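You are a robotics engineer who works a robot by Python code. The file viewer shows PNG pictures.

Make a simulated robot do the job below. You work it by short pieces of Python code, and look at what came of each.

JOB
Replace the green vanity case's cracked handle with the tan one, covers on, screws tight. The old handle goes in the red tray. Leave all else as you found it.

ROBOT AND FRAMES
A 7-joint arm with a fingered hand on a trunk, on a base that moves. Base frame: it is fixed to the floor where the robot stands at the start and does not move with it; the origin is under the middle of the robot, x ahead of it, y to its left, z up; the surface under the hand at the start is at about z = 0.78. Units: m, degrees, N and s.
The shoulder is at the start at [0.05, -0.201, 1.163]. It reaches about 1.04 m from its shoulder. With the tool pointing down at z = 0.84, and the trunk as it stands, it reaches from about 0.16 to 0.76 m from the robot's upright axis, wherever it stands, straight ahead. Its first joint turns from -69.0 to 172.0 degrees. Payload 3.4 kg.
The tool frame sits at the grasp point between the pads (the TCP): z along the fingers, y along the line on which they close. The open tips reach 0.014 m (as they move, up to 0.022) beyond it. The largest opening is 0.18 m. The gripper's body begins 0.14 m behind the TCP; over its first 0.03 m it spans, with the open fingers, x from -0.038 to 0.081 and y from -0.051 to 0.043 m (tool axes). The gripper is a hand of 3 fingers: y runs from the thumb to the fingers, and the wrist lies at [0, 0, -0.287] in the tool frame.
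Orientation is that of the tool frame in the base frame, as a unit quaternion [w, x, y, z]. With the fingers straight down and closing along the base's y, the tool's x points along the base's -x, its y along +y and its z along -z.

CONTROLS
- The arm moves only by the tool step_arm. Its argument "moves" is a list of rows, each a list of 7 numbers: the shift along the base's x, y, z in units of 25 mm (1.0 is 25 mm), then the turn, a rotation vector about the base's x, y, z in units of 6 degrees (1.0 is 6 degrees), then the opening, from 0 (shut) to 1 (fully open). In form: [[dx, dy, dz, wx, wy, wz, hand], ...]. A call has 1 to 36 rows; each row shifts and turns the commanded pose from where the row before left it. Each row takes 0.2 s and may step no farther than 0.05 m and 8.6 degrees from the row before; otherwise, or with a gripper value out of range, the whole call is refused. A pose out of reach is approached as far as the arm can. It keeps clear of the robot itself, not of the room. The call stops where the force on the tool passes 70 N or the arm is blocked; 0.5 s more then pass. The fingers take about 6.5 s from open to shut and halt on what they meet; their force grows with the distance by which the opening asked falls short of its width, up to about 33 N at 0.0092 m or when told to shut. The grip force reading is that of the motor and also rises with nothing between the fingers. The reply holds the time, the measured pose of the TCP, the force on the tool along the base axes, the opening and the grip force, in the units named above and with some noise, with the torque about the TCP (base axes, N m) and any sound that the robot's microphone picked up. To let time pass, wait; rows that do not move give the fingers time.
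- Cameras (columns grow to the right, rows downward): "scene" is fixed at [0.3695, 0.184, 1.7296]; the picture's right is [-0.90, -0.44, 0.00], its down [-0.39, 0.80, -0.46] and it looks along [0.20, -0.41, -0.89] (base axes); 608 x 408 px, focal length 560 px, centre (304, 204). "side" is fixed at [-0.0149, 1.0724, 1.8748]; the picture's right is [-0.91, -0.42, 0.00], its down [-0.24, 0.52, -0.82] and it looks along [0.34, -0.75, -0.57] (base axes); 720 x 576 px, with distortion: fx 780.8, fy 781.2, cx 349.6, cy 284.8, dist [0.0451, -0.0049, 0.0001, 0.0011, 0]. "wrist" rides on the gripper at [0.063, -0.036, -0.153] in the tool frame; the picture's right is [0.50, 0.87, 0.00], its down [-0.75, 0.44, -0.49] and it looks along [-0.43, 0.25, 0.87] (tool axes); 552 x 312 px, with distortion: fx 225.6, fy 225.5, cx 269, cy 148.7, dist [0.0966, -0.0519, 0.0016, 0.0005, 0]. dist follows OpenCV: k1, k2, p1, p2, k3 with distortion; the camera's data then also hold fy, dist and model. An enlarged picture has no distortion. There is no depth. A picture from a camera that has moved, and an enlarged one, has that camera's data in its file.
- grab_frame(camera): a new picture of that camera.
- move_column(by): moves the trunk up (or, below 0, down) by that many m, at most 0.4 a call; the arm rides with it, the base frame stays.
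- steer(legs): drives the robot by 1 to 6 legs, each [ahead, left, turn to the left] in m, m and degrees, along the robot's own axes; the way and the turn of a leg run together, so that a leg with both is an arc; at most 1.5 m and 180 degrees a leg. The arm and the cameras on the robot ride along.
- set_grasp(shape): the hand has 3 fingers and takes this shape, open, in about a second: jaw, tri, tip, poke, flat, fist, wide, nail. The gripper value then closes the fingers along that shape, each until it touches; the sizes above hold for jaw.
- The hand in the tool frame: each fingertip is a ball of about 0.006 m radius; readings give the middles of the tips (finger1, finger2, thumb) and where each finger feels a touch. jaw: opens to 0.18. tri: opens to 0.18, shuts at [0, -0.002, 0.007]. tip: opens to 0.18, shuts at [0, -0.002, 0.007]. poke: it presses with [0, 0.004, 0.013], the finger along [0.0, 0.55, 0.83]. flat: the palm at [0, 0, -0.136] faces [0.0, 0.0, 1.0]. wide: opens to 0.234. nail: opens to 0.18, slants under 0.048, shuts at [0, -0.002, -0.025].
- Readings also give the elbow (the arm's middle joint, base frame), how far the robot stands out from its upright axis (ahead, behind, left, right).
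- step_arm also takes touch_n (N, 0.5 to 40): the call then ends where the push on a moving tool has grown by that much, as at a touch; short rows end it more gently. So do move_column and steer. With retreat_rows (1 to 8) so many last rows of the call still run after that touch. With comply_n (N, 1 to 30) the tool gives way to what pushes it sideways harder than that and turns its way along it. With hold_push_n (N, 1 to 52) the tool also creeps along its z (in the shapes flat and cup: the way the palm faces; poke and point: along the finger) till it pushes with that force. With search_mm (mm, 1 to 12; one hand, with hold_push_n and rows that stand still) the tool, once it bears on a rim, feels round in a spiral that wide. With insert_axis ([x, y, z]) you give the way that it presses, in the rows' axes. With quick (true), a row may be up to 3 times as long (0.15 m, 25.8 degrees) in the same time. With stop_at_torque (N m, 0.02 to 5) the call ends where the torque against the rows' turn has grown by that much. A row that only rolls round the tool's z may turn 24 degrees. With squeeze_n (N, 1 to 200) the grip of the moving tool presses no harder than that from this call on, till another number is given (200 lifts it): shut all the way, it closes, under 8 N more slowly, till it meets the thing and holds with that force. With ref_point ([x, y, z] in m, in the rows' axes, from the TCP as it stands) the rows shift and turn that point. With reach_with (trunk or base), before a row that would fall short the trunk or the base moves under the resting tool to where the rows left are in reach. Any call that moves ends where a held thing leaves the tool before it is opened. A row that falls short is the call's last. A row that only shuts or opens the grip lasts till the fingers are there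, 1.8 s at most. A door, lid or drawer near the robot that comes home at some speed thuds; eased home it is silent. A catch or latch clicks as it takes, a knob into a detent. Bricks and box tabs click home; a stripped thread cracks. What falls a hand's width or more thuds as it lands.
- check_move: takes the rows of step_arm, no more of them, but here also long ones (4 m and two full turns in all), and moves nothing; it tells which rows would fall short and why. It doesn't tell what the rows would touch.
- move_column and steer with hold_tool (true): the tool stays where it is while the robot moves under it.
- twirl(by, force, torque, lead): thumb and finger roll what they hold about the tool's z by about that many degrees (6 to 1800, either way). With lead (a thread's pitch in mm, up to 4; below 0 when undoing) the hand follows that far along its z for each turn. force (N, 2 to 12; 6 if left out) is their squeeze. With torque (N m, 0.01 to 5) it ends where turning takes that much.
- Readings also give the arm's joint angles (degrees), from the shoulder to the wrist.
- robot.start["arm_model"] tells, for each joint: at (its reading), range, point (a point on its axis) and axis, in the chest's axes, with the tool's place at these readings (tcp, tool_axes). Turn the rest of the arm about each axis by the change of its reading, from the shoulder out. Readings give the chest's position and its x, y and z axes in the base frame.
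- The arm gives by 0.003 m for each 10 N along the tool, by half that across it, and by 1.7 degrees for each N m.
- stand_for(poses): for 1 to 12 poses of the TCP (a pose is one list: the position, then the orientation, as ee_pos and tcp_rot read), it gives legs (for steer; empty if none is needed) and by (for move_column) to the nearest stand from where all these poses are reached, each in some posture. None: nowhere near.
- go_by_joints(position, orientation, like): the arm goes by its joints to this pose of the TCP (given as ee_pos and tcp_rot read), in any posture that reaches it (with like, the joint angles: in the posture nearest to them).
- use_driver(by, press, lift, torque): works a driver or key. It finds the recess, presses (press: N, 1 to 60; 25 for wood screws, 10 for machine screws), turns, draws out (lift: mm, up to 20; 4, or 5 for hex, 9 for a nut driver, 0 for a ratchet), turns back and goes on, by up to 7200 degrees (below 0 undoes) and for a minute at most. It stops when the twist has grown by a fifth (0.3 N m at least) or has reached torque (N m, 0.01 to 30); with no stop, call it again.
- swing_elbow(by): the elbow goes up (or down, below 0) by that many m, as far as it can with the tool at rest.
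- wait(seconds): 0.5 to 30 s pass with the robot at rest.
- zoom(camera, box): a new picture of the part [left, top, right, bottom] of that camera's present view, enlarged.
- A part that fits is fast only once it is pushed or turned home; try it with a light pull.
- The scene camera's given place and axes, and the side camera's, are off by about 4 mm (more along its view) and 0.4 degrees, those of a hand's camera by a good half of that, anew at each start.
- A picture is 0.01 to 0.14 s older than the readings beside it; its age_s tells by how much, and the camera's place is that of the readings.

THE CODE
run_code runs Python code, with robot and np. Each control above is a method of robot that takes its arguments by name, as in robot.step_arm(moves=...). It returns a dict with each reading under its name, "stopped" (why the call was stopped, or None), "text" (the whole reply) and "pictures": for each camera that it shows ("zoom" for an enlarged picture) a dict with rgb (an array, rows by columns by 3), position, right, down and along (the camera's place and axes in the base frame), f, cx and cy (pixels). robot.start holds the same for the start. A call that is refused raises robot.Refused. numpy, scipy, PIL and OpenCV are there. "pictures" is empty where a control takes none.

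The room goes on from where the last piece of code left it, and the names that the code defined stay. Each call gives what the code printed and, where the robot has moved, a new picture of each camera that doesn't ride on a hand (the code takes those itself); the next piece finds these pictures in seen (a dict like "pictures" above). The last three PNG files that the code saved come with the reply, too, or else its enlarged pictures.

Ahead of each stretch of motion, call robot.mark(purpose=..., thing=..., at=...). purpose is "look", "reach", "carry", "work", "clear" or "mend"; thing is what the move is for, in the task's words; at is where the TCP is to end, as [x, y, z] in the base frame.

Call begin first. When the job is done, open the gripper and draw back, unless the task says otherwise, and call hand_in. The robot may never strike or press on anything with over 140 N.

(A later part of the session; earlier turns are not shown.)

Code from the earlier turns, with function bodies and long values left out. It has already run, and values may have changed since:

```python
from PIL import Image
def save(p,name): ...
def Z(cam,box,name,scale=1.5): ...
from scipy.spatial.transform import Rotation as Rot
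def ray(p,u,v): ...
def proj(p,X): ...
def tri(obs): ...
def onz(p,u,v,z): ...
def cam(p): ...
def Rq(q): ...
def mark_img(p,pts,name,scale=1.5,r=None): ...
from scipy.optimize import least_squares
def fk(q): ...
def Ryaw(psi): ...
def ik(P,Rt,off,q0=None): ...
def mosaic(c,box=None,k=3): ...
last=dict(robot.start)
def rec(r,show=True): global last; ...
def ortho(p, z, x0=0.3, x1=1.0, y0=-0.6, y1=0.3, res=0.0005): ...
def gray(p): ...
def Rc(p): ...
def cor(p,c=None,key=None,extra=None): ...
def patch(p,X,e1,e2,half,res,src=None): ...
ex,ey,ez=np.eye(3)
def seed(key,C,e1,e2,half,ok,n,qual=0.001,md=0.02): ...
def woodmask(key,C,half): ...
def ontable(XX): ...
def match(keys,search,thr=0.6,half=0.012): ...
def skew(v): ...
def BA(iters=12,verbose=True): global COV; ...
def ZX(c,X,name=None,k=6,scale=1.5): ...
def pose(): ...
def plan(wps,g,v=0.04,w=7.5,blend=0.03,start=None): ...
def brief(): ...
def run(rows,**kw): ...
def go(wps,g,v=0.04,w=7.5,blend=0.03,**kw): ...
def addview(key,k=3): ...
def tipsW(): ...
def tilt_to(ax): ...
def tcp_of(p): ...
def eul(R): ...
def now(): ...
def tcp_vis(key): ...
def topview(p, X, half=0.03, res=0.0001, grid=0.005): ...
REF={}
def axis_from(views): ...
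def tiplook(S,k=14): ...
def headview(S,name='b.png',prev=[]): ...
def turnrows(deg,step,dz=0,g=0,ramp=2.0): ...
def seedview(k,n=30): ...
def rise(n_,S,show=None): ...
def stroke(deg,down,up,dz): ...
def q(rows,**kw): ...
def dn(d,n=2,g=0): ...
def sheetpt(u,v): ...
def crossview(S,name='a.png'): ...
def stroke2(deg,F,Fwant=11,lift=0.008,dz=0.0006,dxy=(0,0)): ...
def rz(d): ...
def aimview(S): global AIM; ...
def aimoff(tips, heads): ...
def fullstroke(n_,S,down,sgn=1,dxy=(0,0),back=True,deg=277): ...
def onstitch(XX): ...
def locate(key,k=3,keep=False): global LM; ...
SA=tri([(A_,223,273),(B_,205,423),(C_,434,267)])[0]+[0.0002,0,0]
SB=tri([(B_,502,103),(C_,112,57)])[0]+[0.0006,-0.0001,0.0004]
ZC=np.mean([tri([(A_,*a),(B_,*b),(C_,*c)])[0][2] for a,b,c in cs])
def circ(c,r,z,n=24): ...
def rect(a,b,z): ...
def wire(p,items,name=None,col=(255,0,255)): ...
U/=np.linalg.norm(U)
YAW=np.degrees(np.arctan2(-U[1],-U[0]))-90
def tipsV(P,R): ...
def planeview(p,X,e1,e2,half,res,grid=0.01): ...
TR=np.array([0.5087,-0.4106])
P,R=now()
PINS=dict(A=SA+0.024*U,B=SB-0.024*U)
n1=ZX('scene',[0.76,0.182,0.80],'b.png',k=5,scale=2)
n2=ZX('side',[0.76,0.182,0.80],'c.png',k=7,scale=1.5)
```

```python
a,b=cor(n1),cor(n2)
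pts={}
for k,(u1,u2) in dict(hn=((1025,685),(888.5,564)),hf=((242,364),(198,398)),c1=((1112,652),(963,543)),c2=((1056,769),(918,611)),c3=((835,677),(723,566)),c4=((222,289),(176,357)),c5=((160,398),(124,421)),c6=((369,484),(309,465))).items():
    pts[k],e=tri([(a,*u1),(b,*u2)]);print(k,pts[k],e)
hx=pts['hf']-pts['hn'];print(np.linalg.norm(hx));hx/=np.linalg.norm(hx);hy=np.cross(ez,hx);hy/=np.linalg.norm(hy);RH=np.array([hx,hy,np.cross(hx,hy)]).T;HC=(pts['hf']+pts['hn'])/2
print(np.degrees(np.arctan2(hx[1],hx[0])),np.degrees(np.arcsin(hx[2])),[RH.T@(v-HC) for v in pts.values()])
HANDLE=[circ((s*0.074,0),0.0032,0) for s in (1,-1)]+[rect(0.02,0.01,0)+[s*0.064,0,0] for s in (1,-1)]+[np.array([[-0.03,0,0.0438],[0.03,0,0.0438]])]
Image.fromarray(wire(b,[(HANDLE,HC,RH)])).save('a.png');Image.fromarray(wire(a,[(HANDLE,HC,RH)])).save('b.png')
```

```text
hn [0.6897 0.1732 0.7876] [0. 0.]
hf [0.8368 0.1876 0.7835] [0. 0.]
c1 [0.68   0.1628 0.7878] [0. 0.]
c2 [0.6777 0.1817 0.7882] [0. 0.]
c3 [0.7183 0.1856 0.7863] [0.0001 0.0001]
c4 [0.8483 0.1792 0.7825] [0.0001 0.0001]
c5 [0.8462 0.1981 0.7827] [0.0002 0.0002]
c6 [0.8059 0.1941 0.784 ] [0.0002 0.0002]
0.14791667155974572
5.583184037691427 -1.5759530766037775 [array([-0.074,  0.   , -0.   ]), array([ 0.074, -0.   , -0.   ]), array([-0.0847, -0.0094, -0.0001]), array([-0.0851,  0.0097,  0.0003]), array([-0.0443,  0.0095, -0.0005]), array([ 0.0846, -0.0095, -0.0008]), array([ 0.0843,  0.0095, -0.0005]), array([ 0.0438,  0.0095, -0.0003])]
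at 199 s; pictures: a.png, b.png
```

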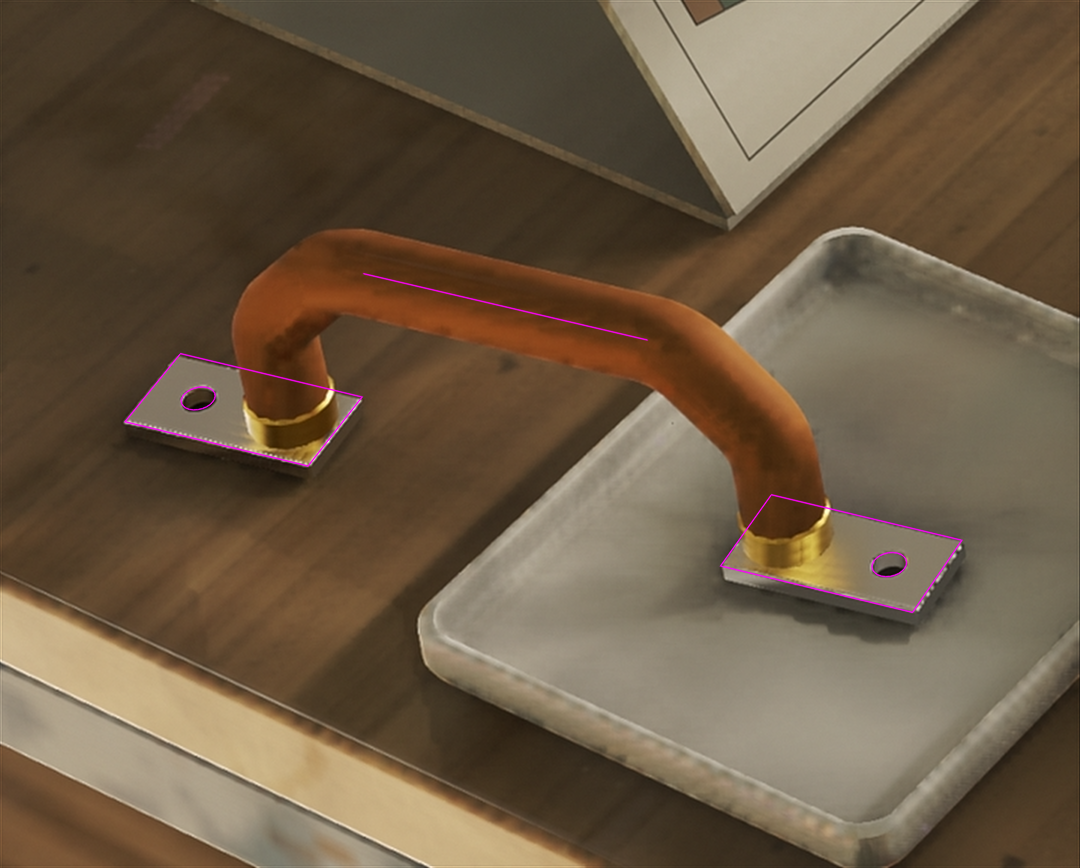

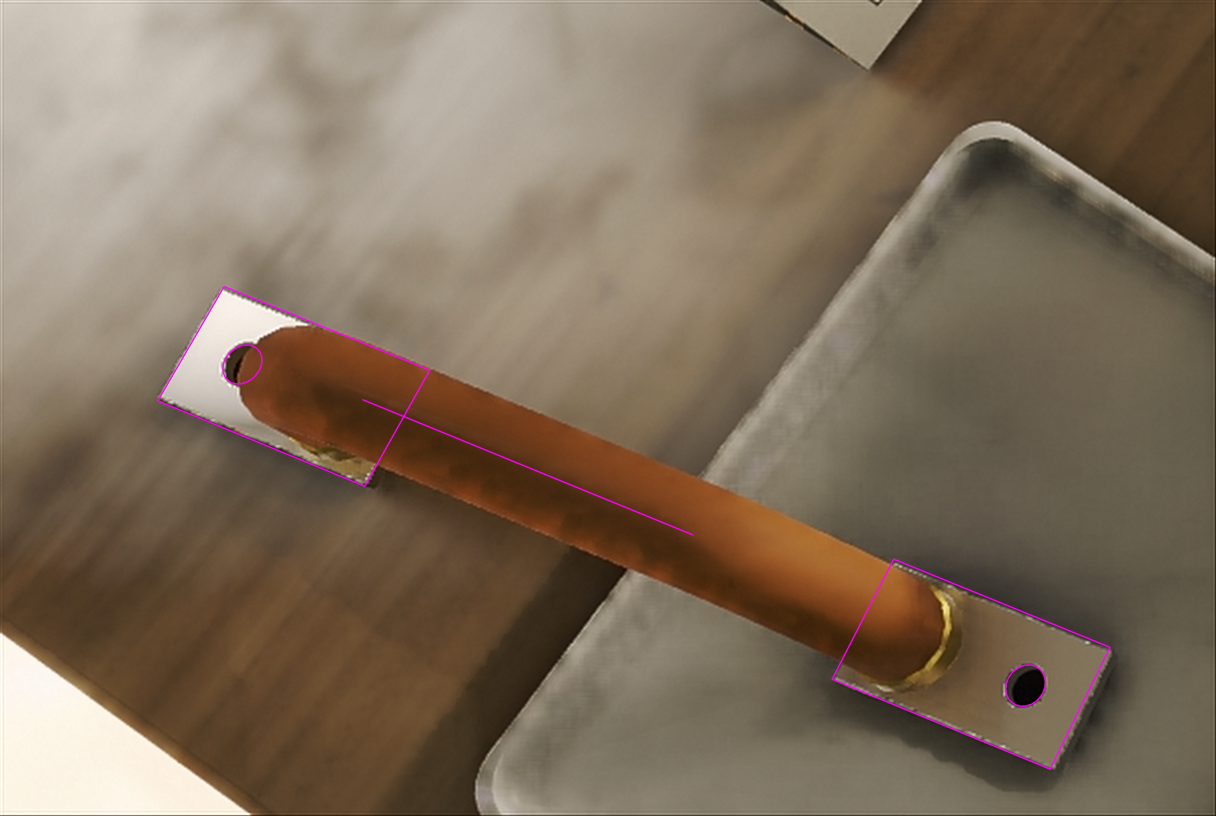

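```python
HANDLE=[circ((s*0.074,0),0.0032,0) for s in (1,-1)]+[rect(0.0204,0.0096,0)+[s*0.0643,0,0] for s in (1,-1)]+[np.array([[-0.03,0,0.0434],[0.03,0,0.0434]])]
NB=HC+RH@[0,0,0.0432];RN=RH@Ryaw(180)
GN=NB-RN@[0,-0.0039,0.0078];print(NB,GN,eul(RN))
P,R=now()
robot.mark(purpose='reach',thing='tan handle',at=[float(x) for x in GN])
rows=plan([([P[0],P[1],0.965],None),([0.715,0.15,0.965],RN),(GN+[0,0,0.06],None),(GN+[0,0,0.02],None)],lambda p:0.3 if p[1]<-0.39 else 0.22,v=0.045,blend=0.05,start=(P,R))
print(len(rows),robot.check_move(moves=rows)['text'])
r=q(rows+[[0]*6+[0.22]]);print(last['joint angles'])
P,R=locate('w14');print(GN-P)
z=ZX('wrist',HC,k=1.8,scale=2);wire(cor(z,key='w14'),[(HANDLE,HC,RH)],'a.png');
```

```text
[0.7645 0.1805 0.8287] [0.765  0.1766 0.8365] [-174.41    1.57   -0.15]
21 every row is in reach
fingertips at the last pose, as now bent (base frame): [[0.793, 0.163, 0.848], [0.735, 0.157, 0.85], [0.759, 0.209, 0.85]]
204.0 [0.7622 0.1762 0.8564] [-174.29    1.7     0.11] F [0.0, 0.4, -0.9] T [0.01, -0.02, -0.02] gap 0.039 []
[82.0, -5.8, -92.3, 36.8, -93.6, 82.7, -52.6]
w14 n 26 med px 0.09 vis [0.7632 0.1757 0.8563] [-174.3     1.69    0.05] corr [ 0.9 -0.6 -0.3 -0.3  0.5  0.5]
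[ 0.0018  0.0009 -0.0198]
at 204 s; pictures: scene, side, a.png
```

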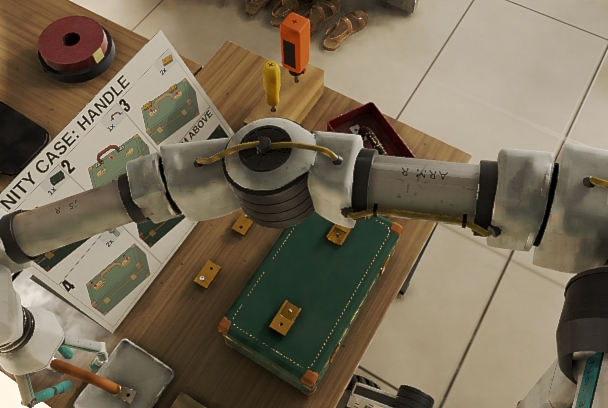

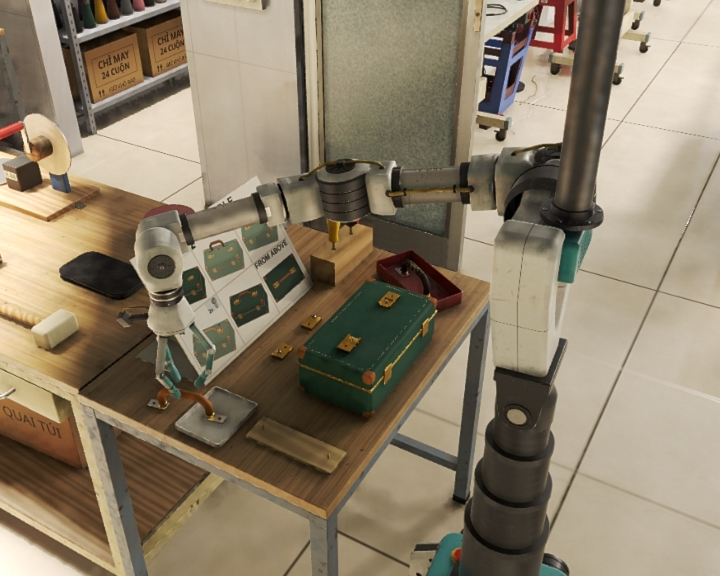

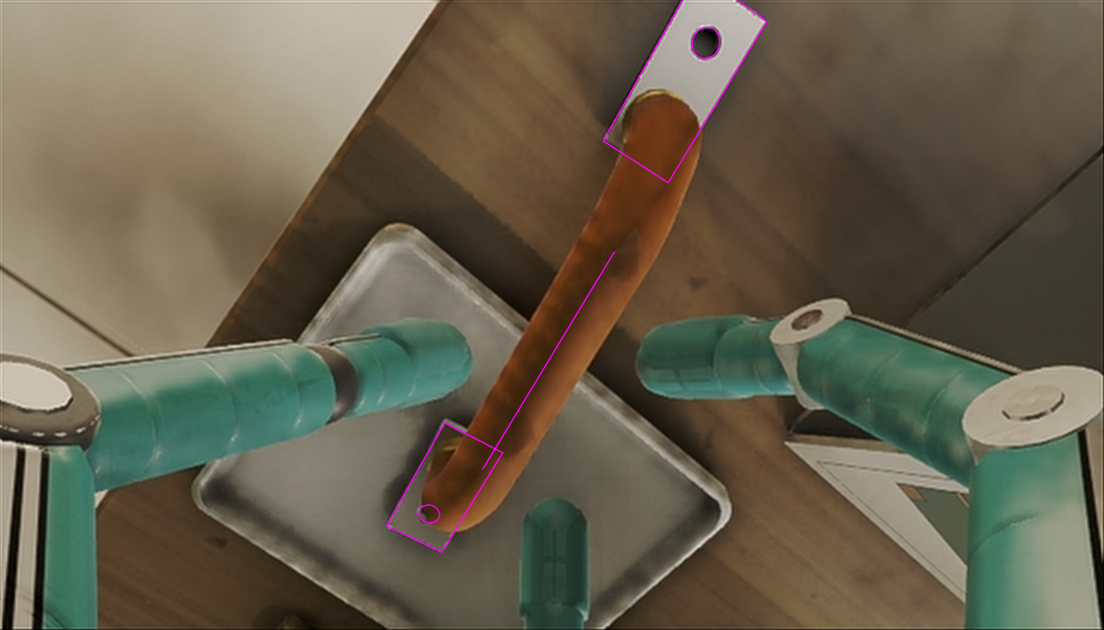

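```python
r=q(plan([(GN+[0,-0.0005,0.012],RN),(GN,None)],0.22,v=0.012,blend=0.004,start=(P,R))+[[0]*6+[0.22]])
P,R=locate('w15');d=GN-P;print(d)
if np.linalg.norm(d)<0.003:
    r=q([[*map(float,d/0.025*(np.linalg.norm(d)>0.0008)),0,0,0,0.18],[0]*6+[0.105]],squeeze_n=12);brief()
P,R=locate('w16')
z=ZX('wrist',HC,k=1.8,scale=2);wire(cor(z,key='w16'),[(HANDLE,HC,RH)],'a.png')
z=ZX('side',NB,k=7,scale=1.5);wire(cor(z),[(HANDLE,HC,RH)],'b.png');
```

```text
205.3 [0.7637 0.1772 0.836 ] [-174.43    1.68    0.09] F [0.6, -0.5, -0.3] T [0.0, -0.01, 0.01] gap 0.039 []
w15 n 25 med px 0.1 vis [0.7643 0.1774 0.8364] [-174.3     1.71   -0.  ] corr [-0.1 -0.7 -0.8 -1.2  1.6 -1.2]
[ 0.0007 -0.0008  0.0001]
206.9 [0.7637 0.1772 0.8363] [-174.42    1.66    0.09] F [-0.1, 0.5, -0.5] T [-0.03, 0.0, 0.04] gap 0.0201 []
t 206.9 P [0.7643 0.1771 0.8369] yaw,ry,rx [-174.27    1.61    0.03] F [-0.1, 0.5, -0.5] T [-0.03, 0.0, 0.04] gap 0.0201 grip 8.6 STOP: None
   tips [[0.0051, 0.0065, 0.0038], [-0.005, 0.007, 0.0039], [0.0, -0.0171, 0.0054]] q [80.5, -7.0, -92.8, 34.1, -94.0, 81.3, -53.9]
    touch: [[0.0031, 0.0037, 0.0049], [-0.003, 0.004, 0.0044], [0.0001, -0.0134, 0.0065]]
    joints allow a turn about the tool's z of: [220.0, -110.0]
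w16 n 21 med px 0.1 vis [0.7645 0.1774 0.8365] [-174.32    1.69   -0.04] corr [-0.1 -0.9 -0.6 -1.5  1.7 -0.6]
at 207 s; pictures: scene, side, a.png, b.png
```

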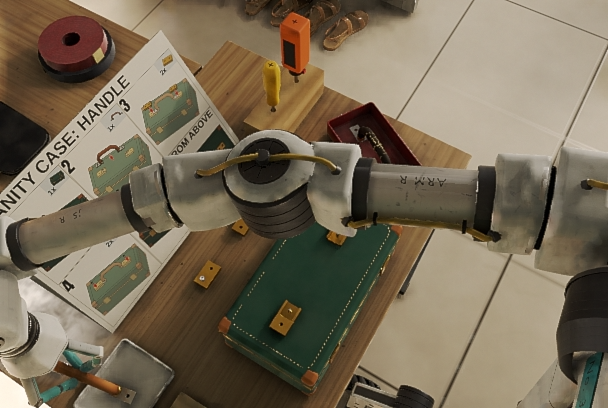

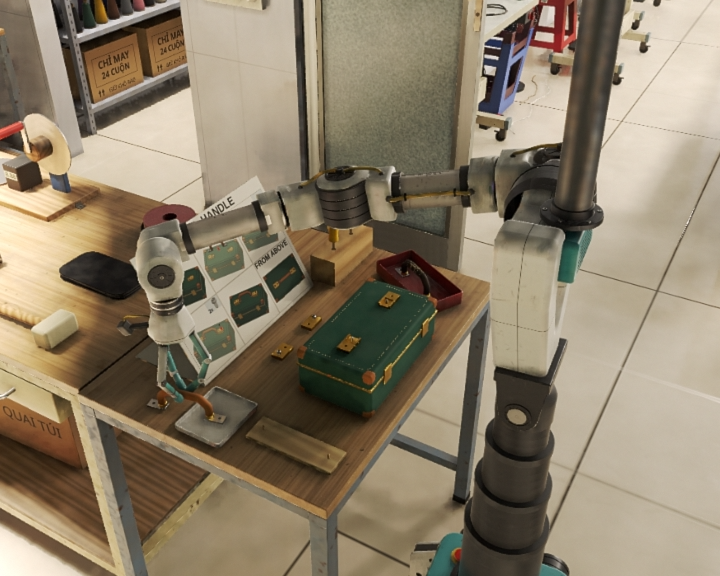

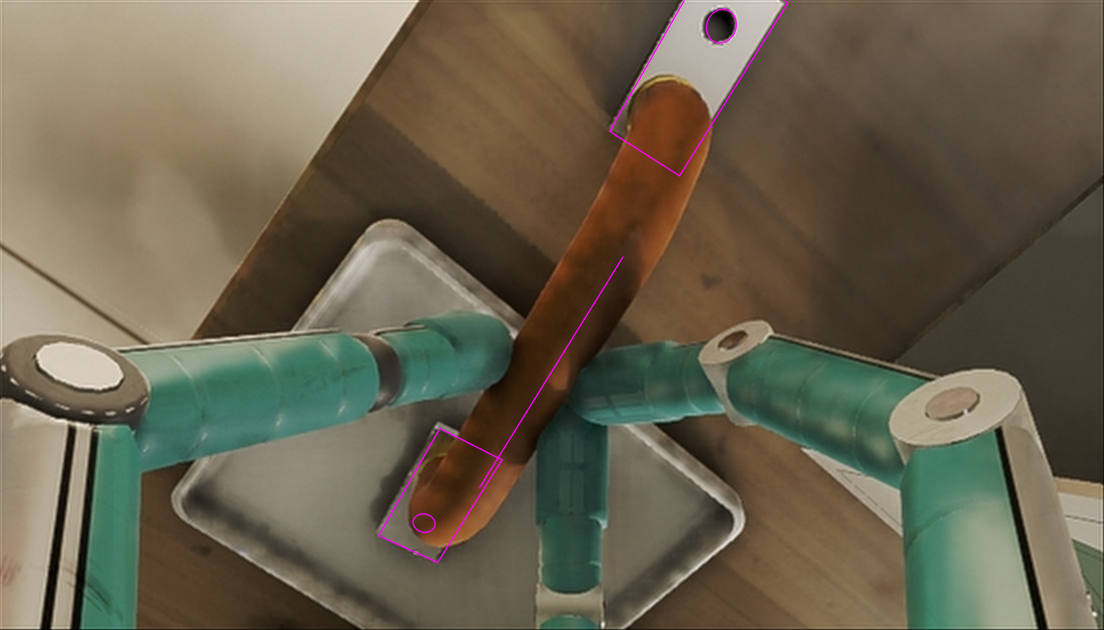

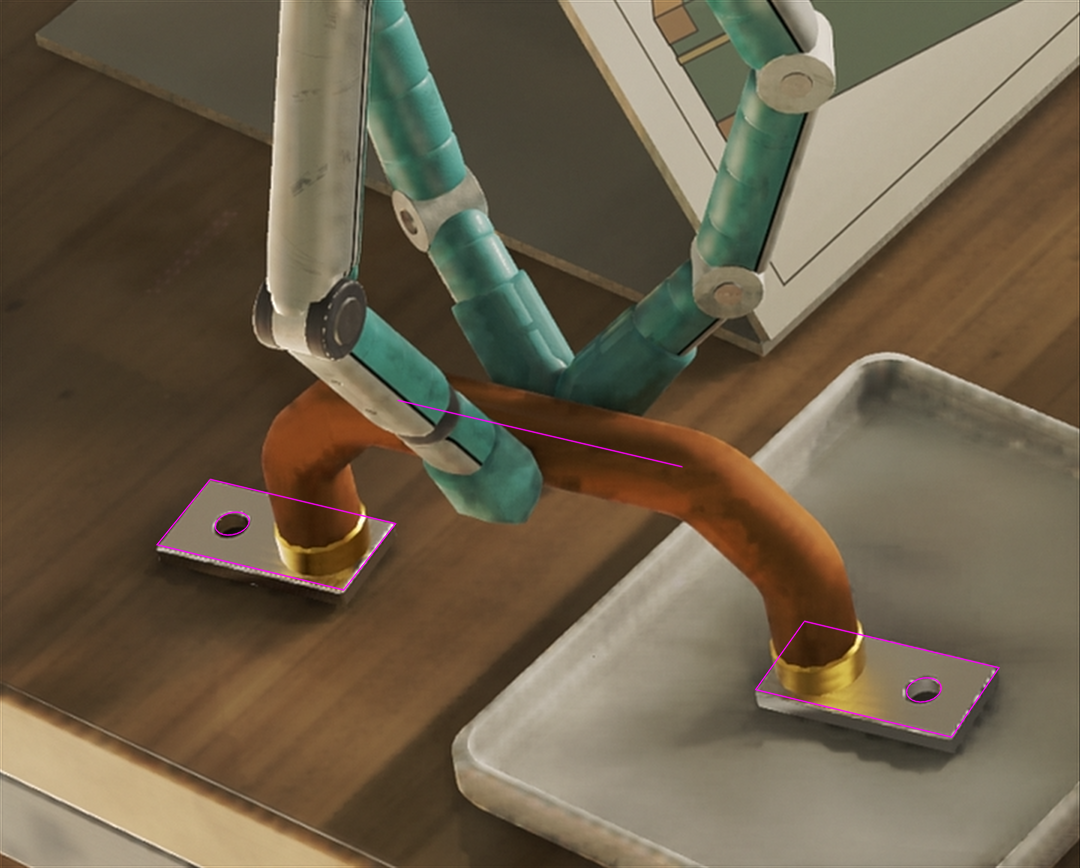

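```python
G=0.105
hold_t=R.T@(HC-P);hold_R=R.T@RH
PC=(PINS['A']+PINS['B'])/2;RHt=rz(YAW-90)
Rt=RHt@hold_R.T;Pt=PC+[0,0,0.012]-Rt@hold_t;print(Pt,eul(Rt))
robot.mark(purpose='carry',thing='tan handle onto the pins of the case',at=[float(Pt[0]),float(Pt[1]),0.948])
r=q([[0,0,x,0,0,0,G] for x in (0.15,0.3,0.45,0.5)]);brief()
P,R=now();z=ZX('side',NB,'b.png',k=7,scale=1)
if last['finger_gap']>0.015 and last['gripper_force']>5 and not r['stopped']:
    rows=plan([([0.745,0.18,0.985],rz(-10)@R),(Pt+[0,0,0.03],Rt),(Pt,None)],G,v=0.03,w=6,blend=0.04,start=(P,R))
    r=q(rows+[[0]*6+[G]]);brief()
    P,R=locate('w17');hp=(P+R@hold_t,R@hold_R)
    zw=ZX('wrist',PINS['B'],k=4,scale=1.5);zs=ZX('side',PC+[0,0,0.01],k=7);zc=ZX('scene',PINS['A'],k=8)
    wire(cor(zw,key='w17'),[(HANDLE,*hp)],'a.png');wire(cor(zs),[(HANDLE,*hp)],'b.png');wire(cor(zc),[(HANDLE,*hp)],'c.png')
```

```text
[ 0.4917 -0.1093  0.9656] [85.03 -0.14  0.1 ]
208.6 [0.7642 0.177  0.8717] [-174.34    1.65    0.12] F [-0.4, 1.1, 0.2] T [-0.04, 0.03, 0.01] gap 0.0195 ['stopped in row 4: the held thing left the tool; the commanded pose is now the measured one']
t 208.6 P [0.764 0.177 0.872] yaw,ry,rx [-174.27    1.61    0.15] F [-0.4, 1.1, 0.2] T [-0.04, 0.03, 0.01] gap 0.0195 grip 0.1 STOP: stopped in row 4: the held thing left the tool; the commanded pose is now the measured one
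   tips [[0.0136, 0.0077, 0.0079], [-0.0128, 0.0067, 0.0073], [0.0003, -0.0156, 0.007]] q [83.3, -5.8, -91.9, 37.1, -93.1, 83.9, -52.4]
    joints allow a turn about the tool's z of: [220.0, -110.0]
    stopped in row 4: the held thing left the tool; the commanded pose is now the measured one
at 209 s; pictures: scene, side, b.png
```

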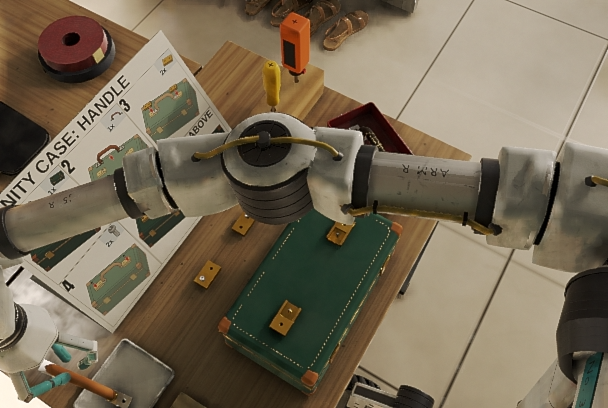

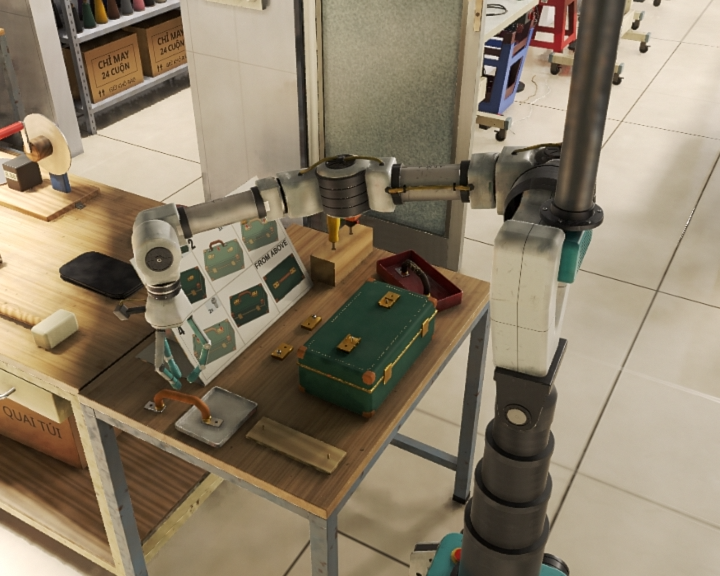

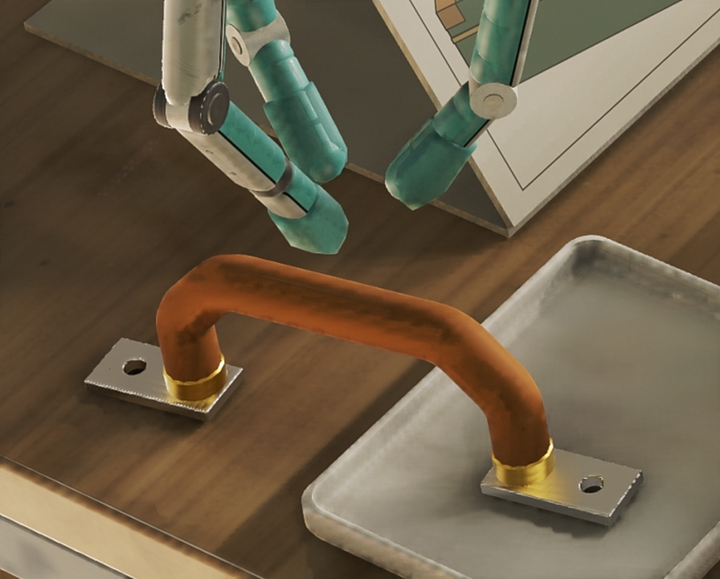

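```python
P,R=locate('w17')
zw=ZX('wrist',HC,k=1.8,scale=2);save(zw,'a.png');zs=cor(z)
def fitpose(obs,X0,R0,prior=None):
    def res(x):
        Rm=Rot.from_rotvec(x[3:]).as_matrix()@R0;o=[]
        for p,m,uv in obs:
            X=X0+x[:3]+Rm@np.array(m);o+=list((proj(p,X)-uv)/p['f']*((X-p['position'])@p['along'])*1000)
        return np.r_[o,x*(np.r_[1,1,1,.1,.1,.1] if prior is None else prior)]
    r=least_squares(res,np.zeros(6),x_scale=0.001);print('res mm',r.fun[:-6].round(2));return X0+r.x[:3],Rot.from_rotvec(r.x[3:]).as_matrix()@R0
hf=onz(zs,134,367,0.7835);hn=onz(zs,592,484,0.7876);print(hf,hn,np.linalg.norm(hf-hn))
hx=(hf-hn)/np.linalg.norm(hf-hn);hy=np.cross(ez,hx);hy/=np.linalg.norm(hy);RH=np.array([hx,hy,np.cross(hx,hy)]).T;HC=(hf+hn)/2
wire(cor(zw,key='w17'),[(HANDLE,HC,RH)],'a.png');wire(zs,[(HANDLE,HC,RH)],'b.png');
```

```text
w17 n 29 med px 0.1 vis [0.7648 0.1771 0.8721] [-174.33    1.68    0.05] corr [ 0.1 -0.5 -0.9 -0.8  0.6  0.1]
[0.8376 0.1962 0.7835] [0.6904 0.184  0.7876] 0.14782903095133493
at 209 s; pictures: a.png, b.png
```

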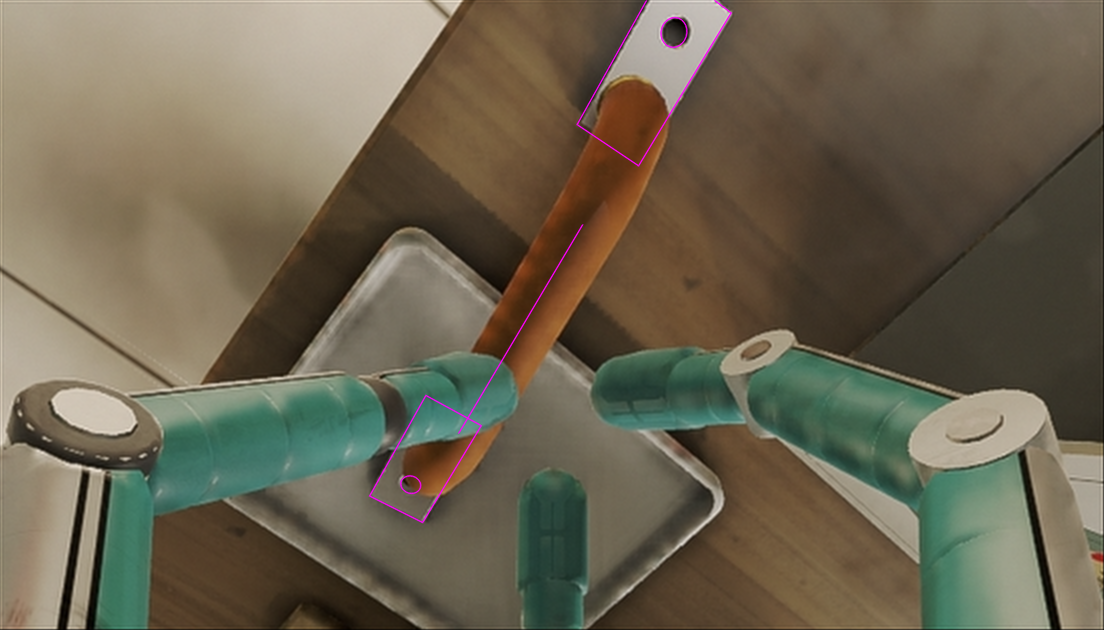

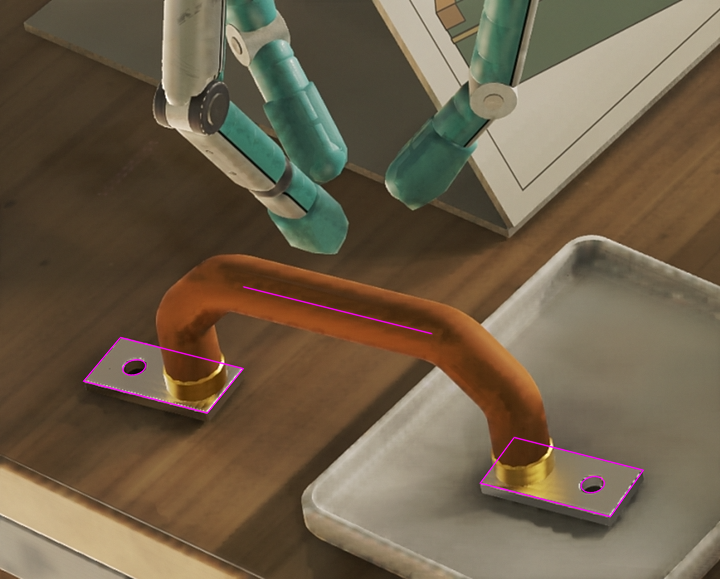

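```python
NB=HC+RH@[0,0,0.0432];RN=RH@Ryaw(180)
GN=NB-RN@[0,-0.0048,0.004];print(GN)
robot.mark(purpose='mend',thing='tan handle, new grip after it slipped',at=[float(x) for x in GN])
rows=plan([(GN+[0,0,0.028],RN)],0.23,v=0.005,start=(P,R))+plan([(GN,RN)],0.23,v=0.01,start=(GN+[0,0,0.028],RN))+[[0]*6+[0.23]]
r=q(rows)
P,R=locate('w18');d=GN-P;print(d)
if np.linalg.norm(d)<0.003:
    r=q([[*map(float,d/0.025*(np.linalg.norm(d)>0.0008)),0,0,0,0.19],[0]*7],squeeze_n=10);brief()
P,R=locate('w19')
z=ZX('wrist',HC,k=1.8,scale=2);wire(cor(z,key='w19'),[(HANDLE,HC,RH)],'a.png')
z=ZX('side',NB,k=7,scale=1.5);wire(cor(z),[(HANDLE,HC,RH)],'b.png');
```

```text
[0.7657 0.1854 0.8327]
211.5 [0.7666 0.1851 0.8327] [-175.29    1.59   -0.21] F [0.1, -0.6, -0.3] T [0.01, 0.01, 0.01] gap 0.0409 []
w18 n 21 med px 0.09 vis [0.7663 0.1855 0.832 ] [-175.24    1.66   -0.35] corr [-0.8 -0.8  0.7 -2.1  1.2  0. ]
[-0.0006 -0.      0.0008]
214.5 [0.7667 0.1852 0.8332] [-175.29    1.58   -0.22] F [0.1, 0.3, 0.1] T [0.0, 0.03, 0.01] gap 0.0084 []
t 214.5 P [0.7665 0.1861 0.8316] yaw,ry,rx [-175.41    1.72   -0.07] F [0.1, 0.3, 0.1] T [0.0, 0.03, 0.01] gap 0.0084 grip 9.9 STOP: None
   tips [[0.003, -0.0007, 0.0061], [-0.004, -0.0008, 0.0056], [0.0002, -0.0103, 0.0055]] q [80.2, -9.4, -93.0, 30.4, -94.1, 81.1, -54.2]
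    joints allow a turn about the tool's z of: [220.0, -110.0]
w19 n 19 med px 0.1 vis [0.7663 0.1856 0.8324] [-175.25    1.65   -0.35] corr [-0.9 -0.8  0.8 -1.9  1.1  0. ]
at 215 s; pictures: scene, side, a.png, b.png
```

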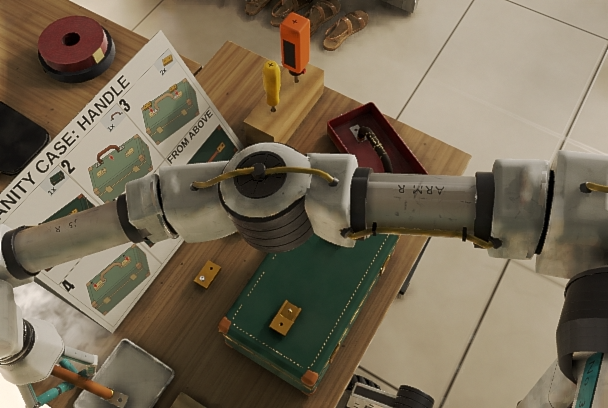

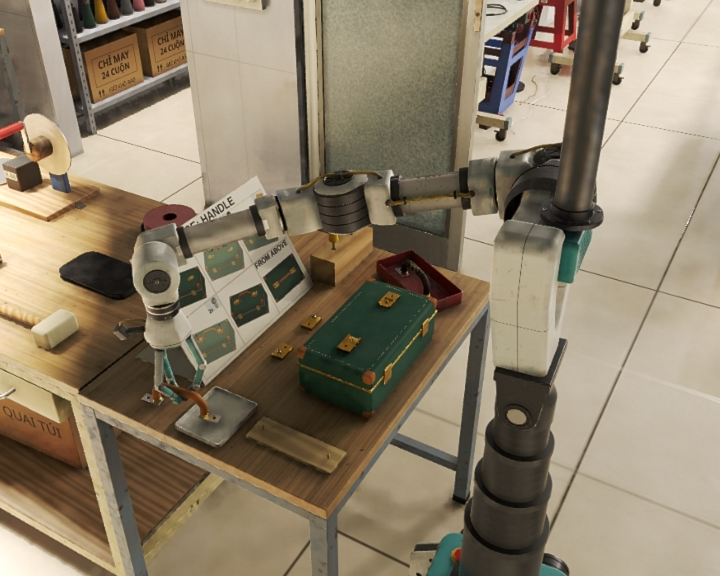

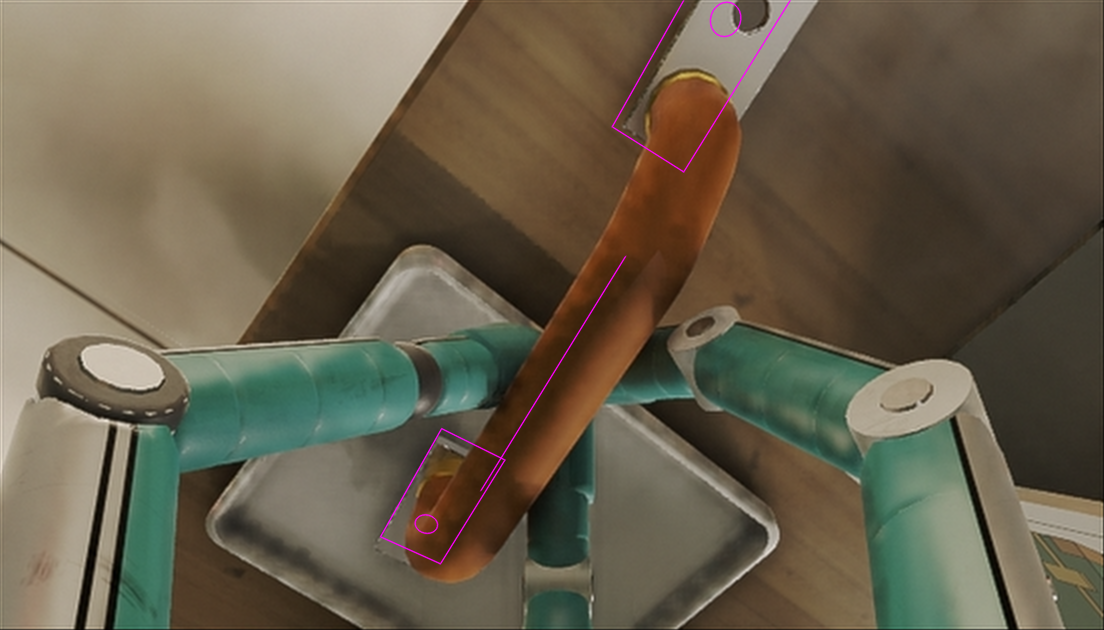

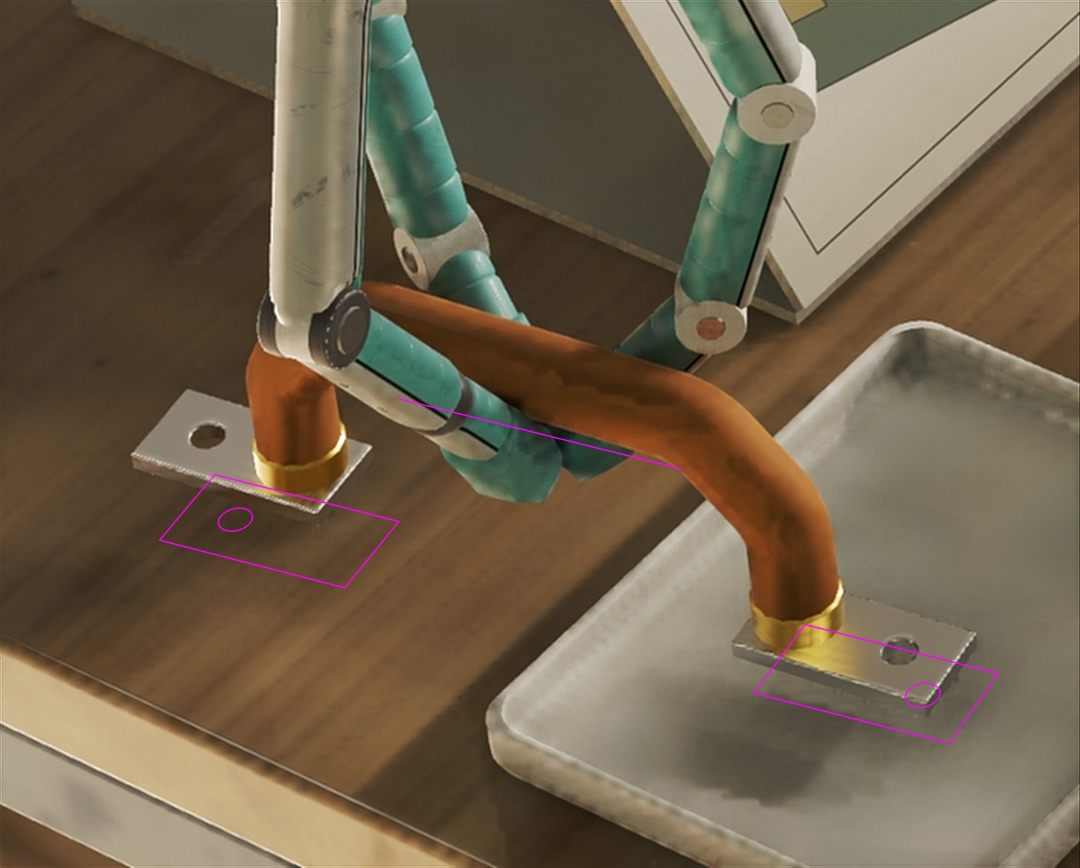

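```python
zs=cor(z);zw=ZX('wrist',HC+RH@[0.064,0,0.013],'a.png',k=4,scale=1.5);zc=ZX('scene',HC+RH@[-0.064,0,0.013],'b.png',k=8)
```

```text
at 215 s; pictures: a.png, b.png
```

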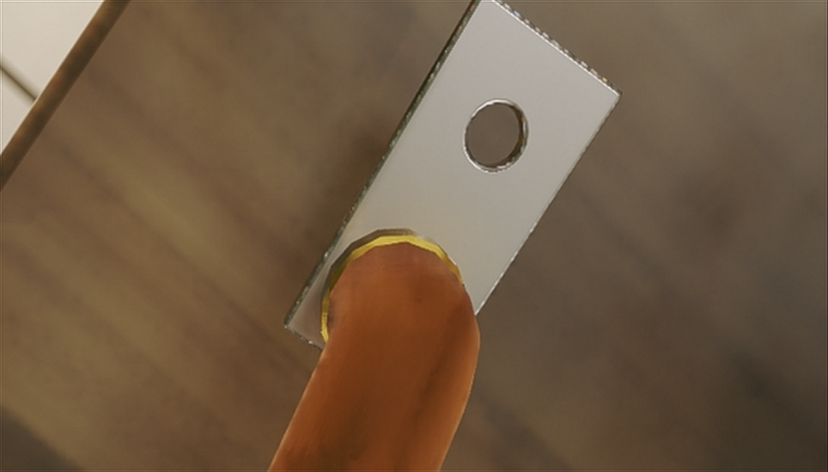

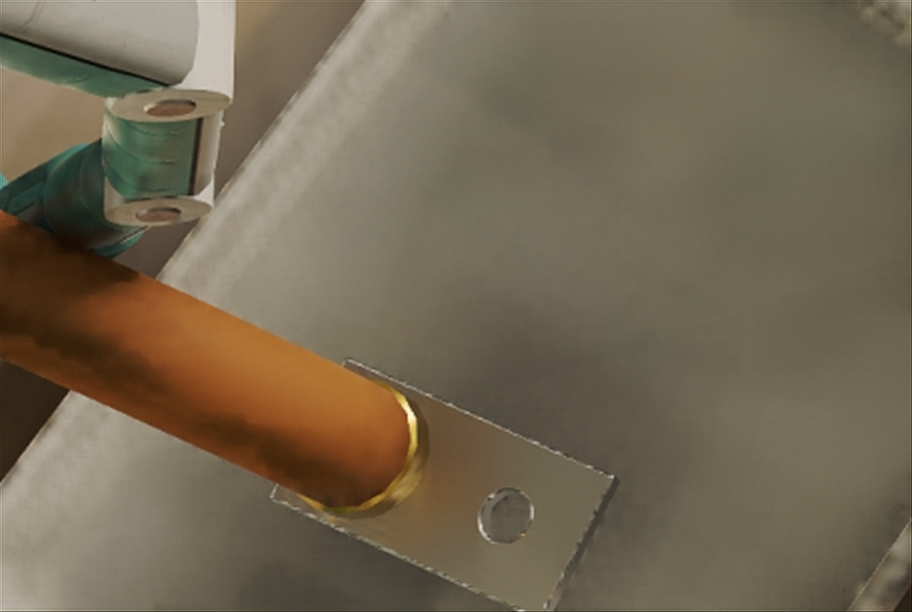

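```python
w_,c_=cor(zw,key='w19'),cor(zc);Lo,Li,Wf=0.0847,0.0439,0.0096
obs=[(zs,[0.074,0,0],(207.5,434)),(zs,[-0.074,0,0],(899,650)),(zs,[Lo,Wf,0],(131,456)),(zs,[Lo,-Wf,0],(188,389)),(zs,[Li,Wf,0],(318,512)),(zs,[-Lo,-Wf,0],(976,633)),(zs,[-Lo,Wf,0],(926,703)),
(w_,[0.074,0,0],(496.5,136)),(w_,[Lo,-Wf,0],(621,94)),(w_,[Li,Wf,0],(286,327)),(c_,[-0.074,0,0],(505.5,515.5)),(c_,[-Lo,-Wf,0],(615,477)),(c_,[-Li,-Wf,0],(346,358)),(c_,[-Li,Wf,0],(270,498))]
X,Rm=fitpose(obs,HC,RH)
def heul(Rm): return Rot.from_matrix(Rm).as_euler('ZYX',degrees=True).round(2)
print(X,heul(Rm),heul(RH));hold_t=R.T@(X-P);hold_R=R.T@Rm;print(hold_t,R.T@(X+Rm@[0,0,0.0432]-P))
```

```text
res mm [ 0.17  0.44  0.15  0.29  0.08 -0.34 -0.01 -0.09  0.06  0.13  0.08 -0.05 -0.03 -0.03 -0.08 -0.01  0.26 -0.08 -0.42  0.18  0.03  0.02 -0.15  0.03
 -0.25 -0.26 -0.24 -0.27]
[0.7668 0.1906 0.801 ] [ 4.07 -1.85 -0.65] [4.72 1.59 0.  ]
[ 0.0019 -0.005   0.0314] [-0.0008 -0.0054 -0.0118]
at 215 s; pictures: none, as the robot has not moved
```

```python
G=0.0
Rt=RHt@hold_R.T;Pt=PC+[0,0,0.016]-Rt@hold_t;print(Pt,eul(Rt))
robot.mark(purpose='carry',thing='tan handle onto the pins of the case',at=[float(Pt[0]),float(Pt[1]),0.93])
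rows=plan([([P[0]-0.004,P[1],0.89],R),([0.735,0.18,0.975],rz(-8)@R),(Pt+[0,0,0.025],Rt),(Pt,None)],G,v=0.02,w=4.5,blend=0.045,start=(P,R));print(len(rows))
r=q(rows+[[0]*7]);brief()
P,R=locate('w20');hp=(P+R@hold_t,R@hold_R)
def hviews(key,hp):
    zw=cor(ZX('wrist',PINS['B']-0.008*U+[0,0,0.008],k=4,scale=1.5),key=key);zs=cor(ZX('side',PC+[0,0,0.01],k=7));zc=cor(ZX('scene',PINS['A'],k=8))
    wire(zw,[(HANDLE,*hp)],'a.png');wire(zs,[(HANDLE,*hp)],'b.png');wire(zc,[(HANDLE,*hp)],'c.png');return zw,zs,zc
zw,zs,zc=hviews('w20',hp)
```

```text
[ 0.4895 -0.1097  0.95  ] [85.65 -0.73  3.47]
31
221.3 [ 0.4866 -0.1115  0.9535] [85.68 -0.97  3.22] F [0.0, 0.2, -1.4] T [0.01, 0.01, -0.02] gap 0.0078 []
t 221.3 P [ 0.4873 -0.1114  0.9528] yaw,ry,rx [85.65 -0.93  3.21] F [0.0, 0.2, -1.4] T [0.01, 0.01, -0.02] gap 0.0078 grip 9.7 STOP: None
   tips [[0.003, -0.0007, 0.0061], [-0.004, -0.0008, 0.0056], [0.0002, -0.0088, 0.0053]] q [86.5, 57.7, -88.1, 128.1, -93.5, 86.7, 74.8]
    joints allow a turn about the tool's z of: [90.0, -240.0]
w20 n 35 med px 0.09 vis [ 0.4879 -0.1121  0.9531] [85.63 -0.89  3.23] corr [-1.1 -1.4 -0.2 -0.6  0.5  1.1]
at 221 s; pictures: scene, side, a.png, b.png, c.png
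```

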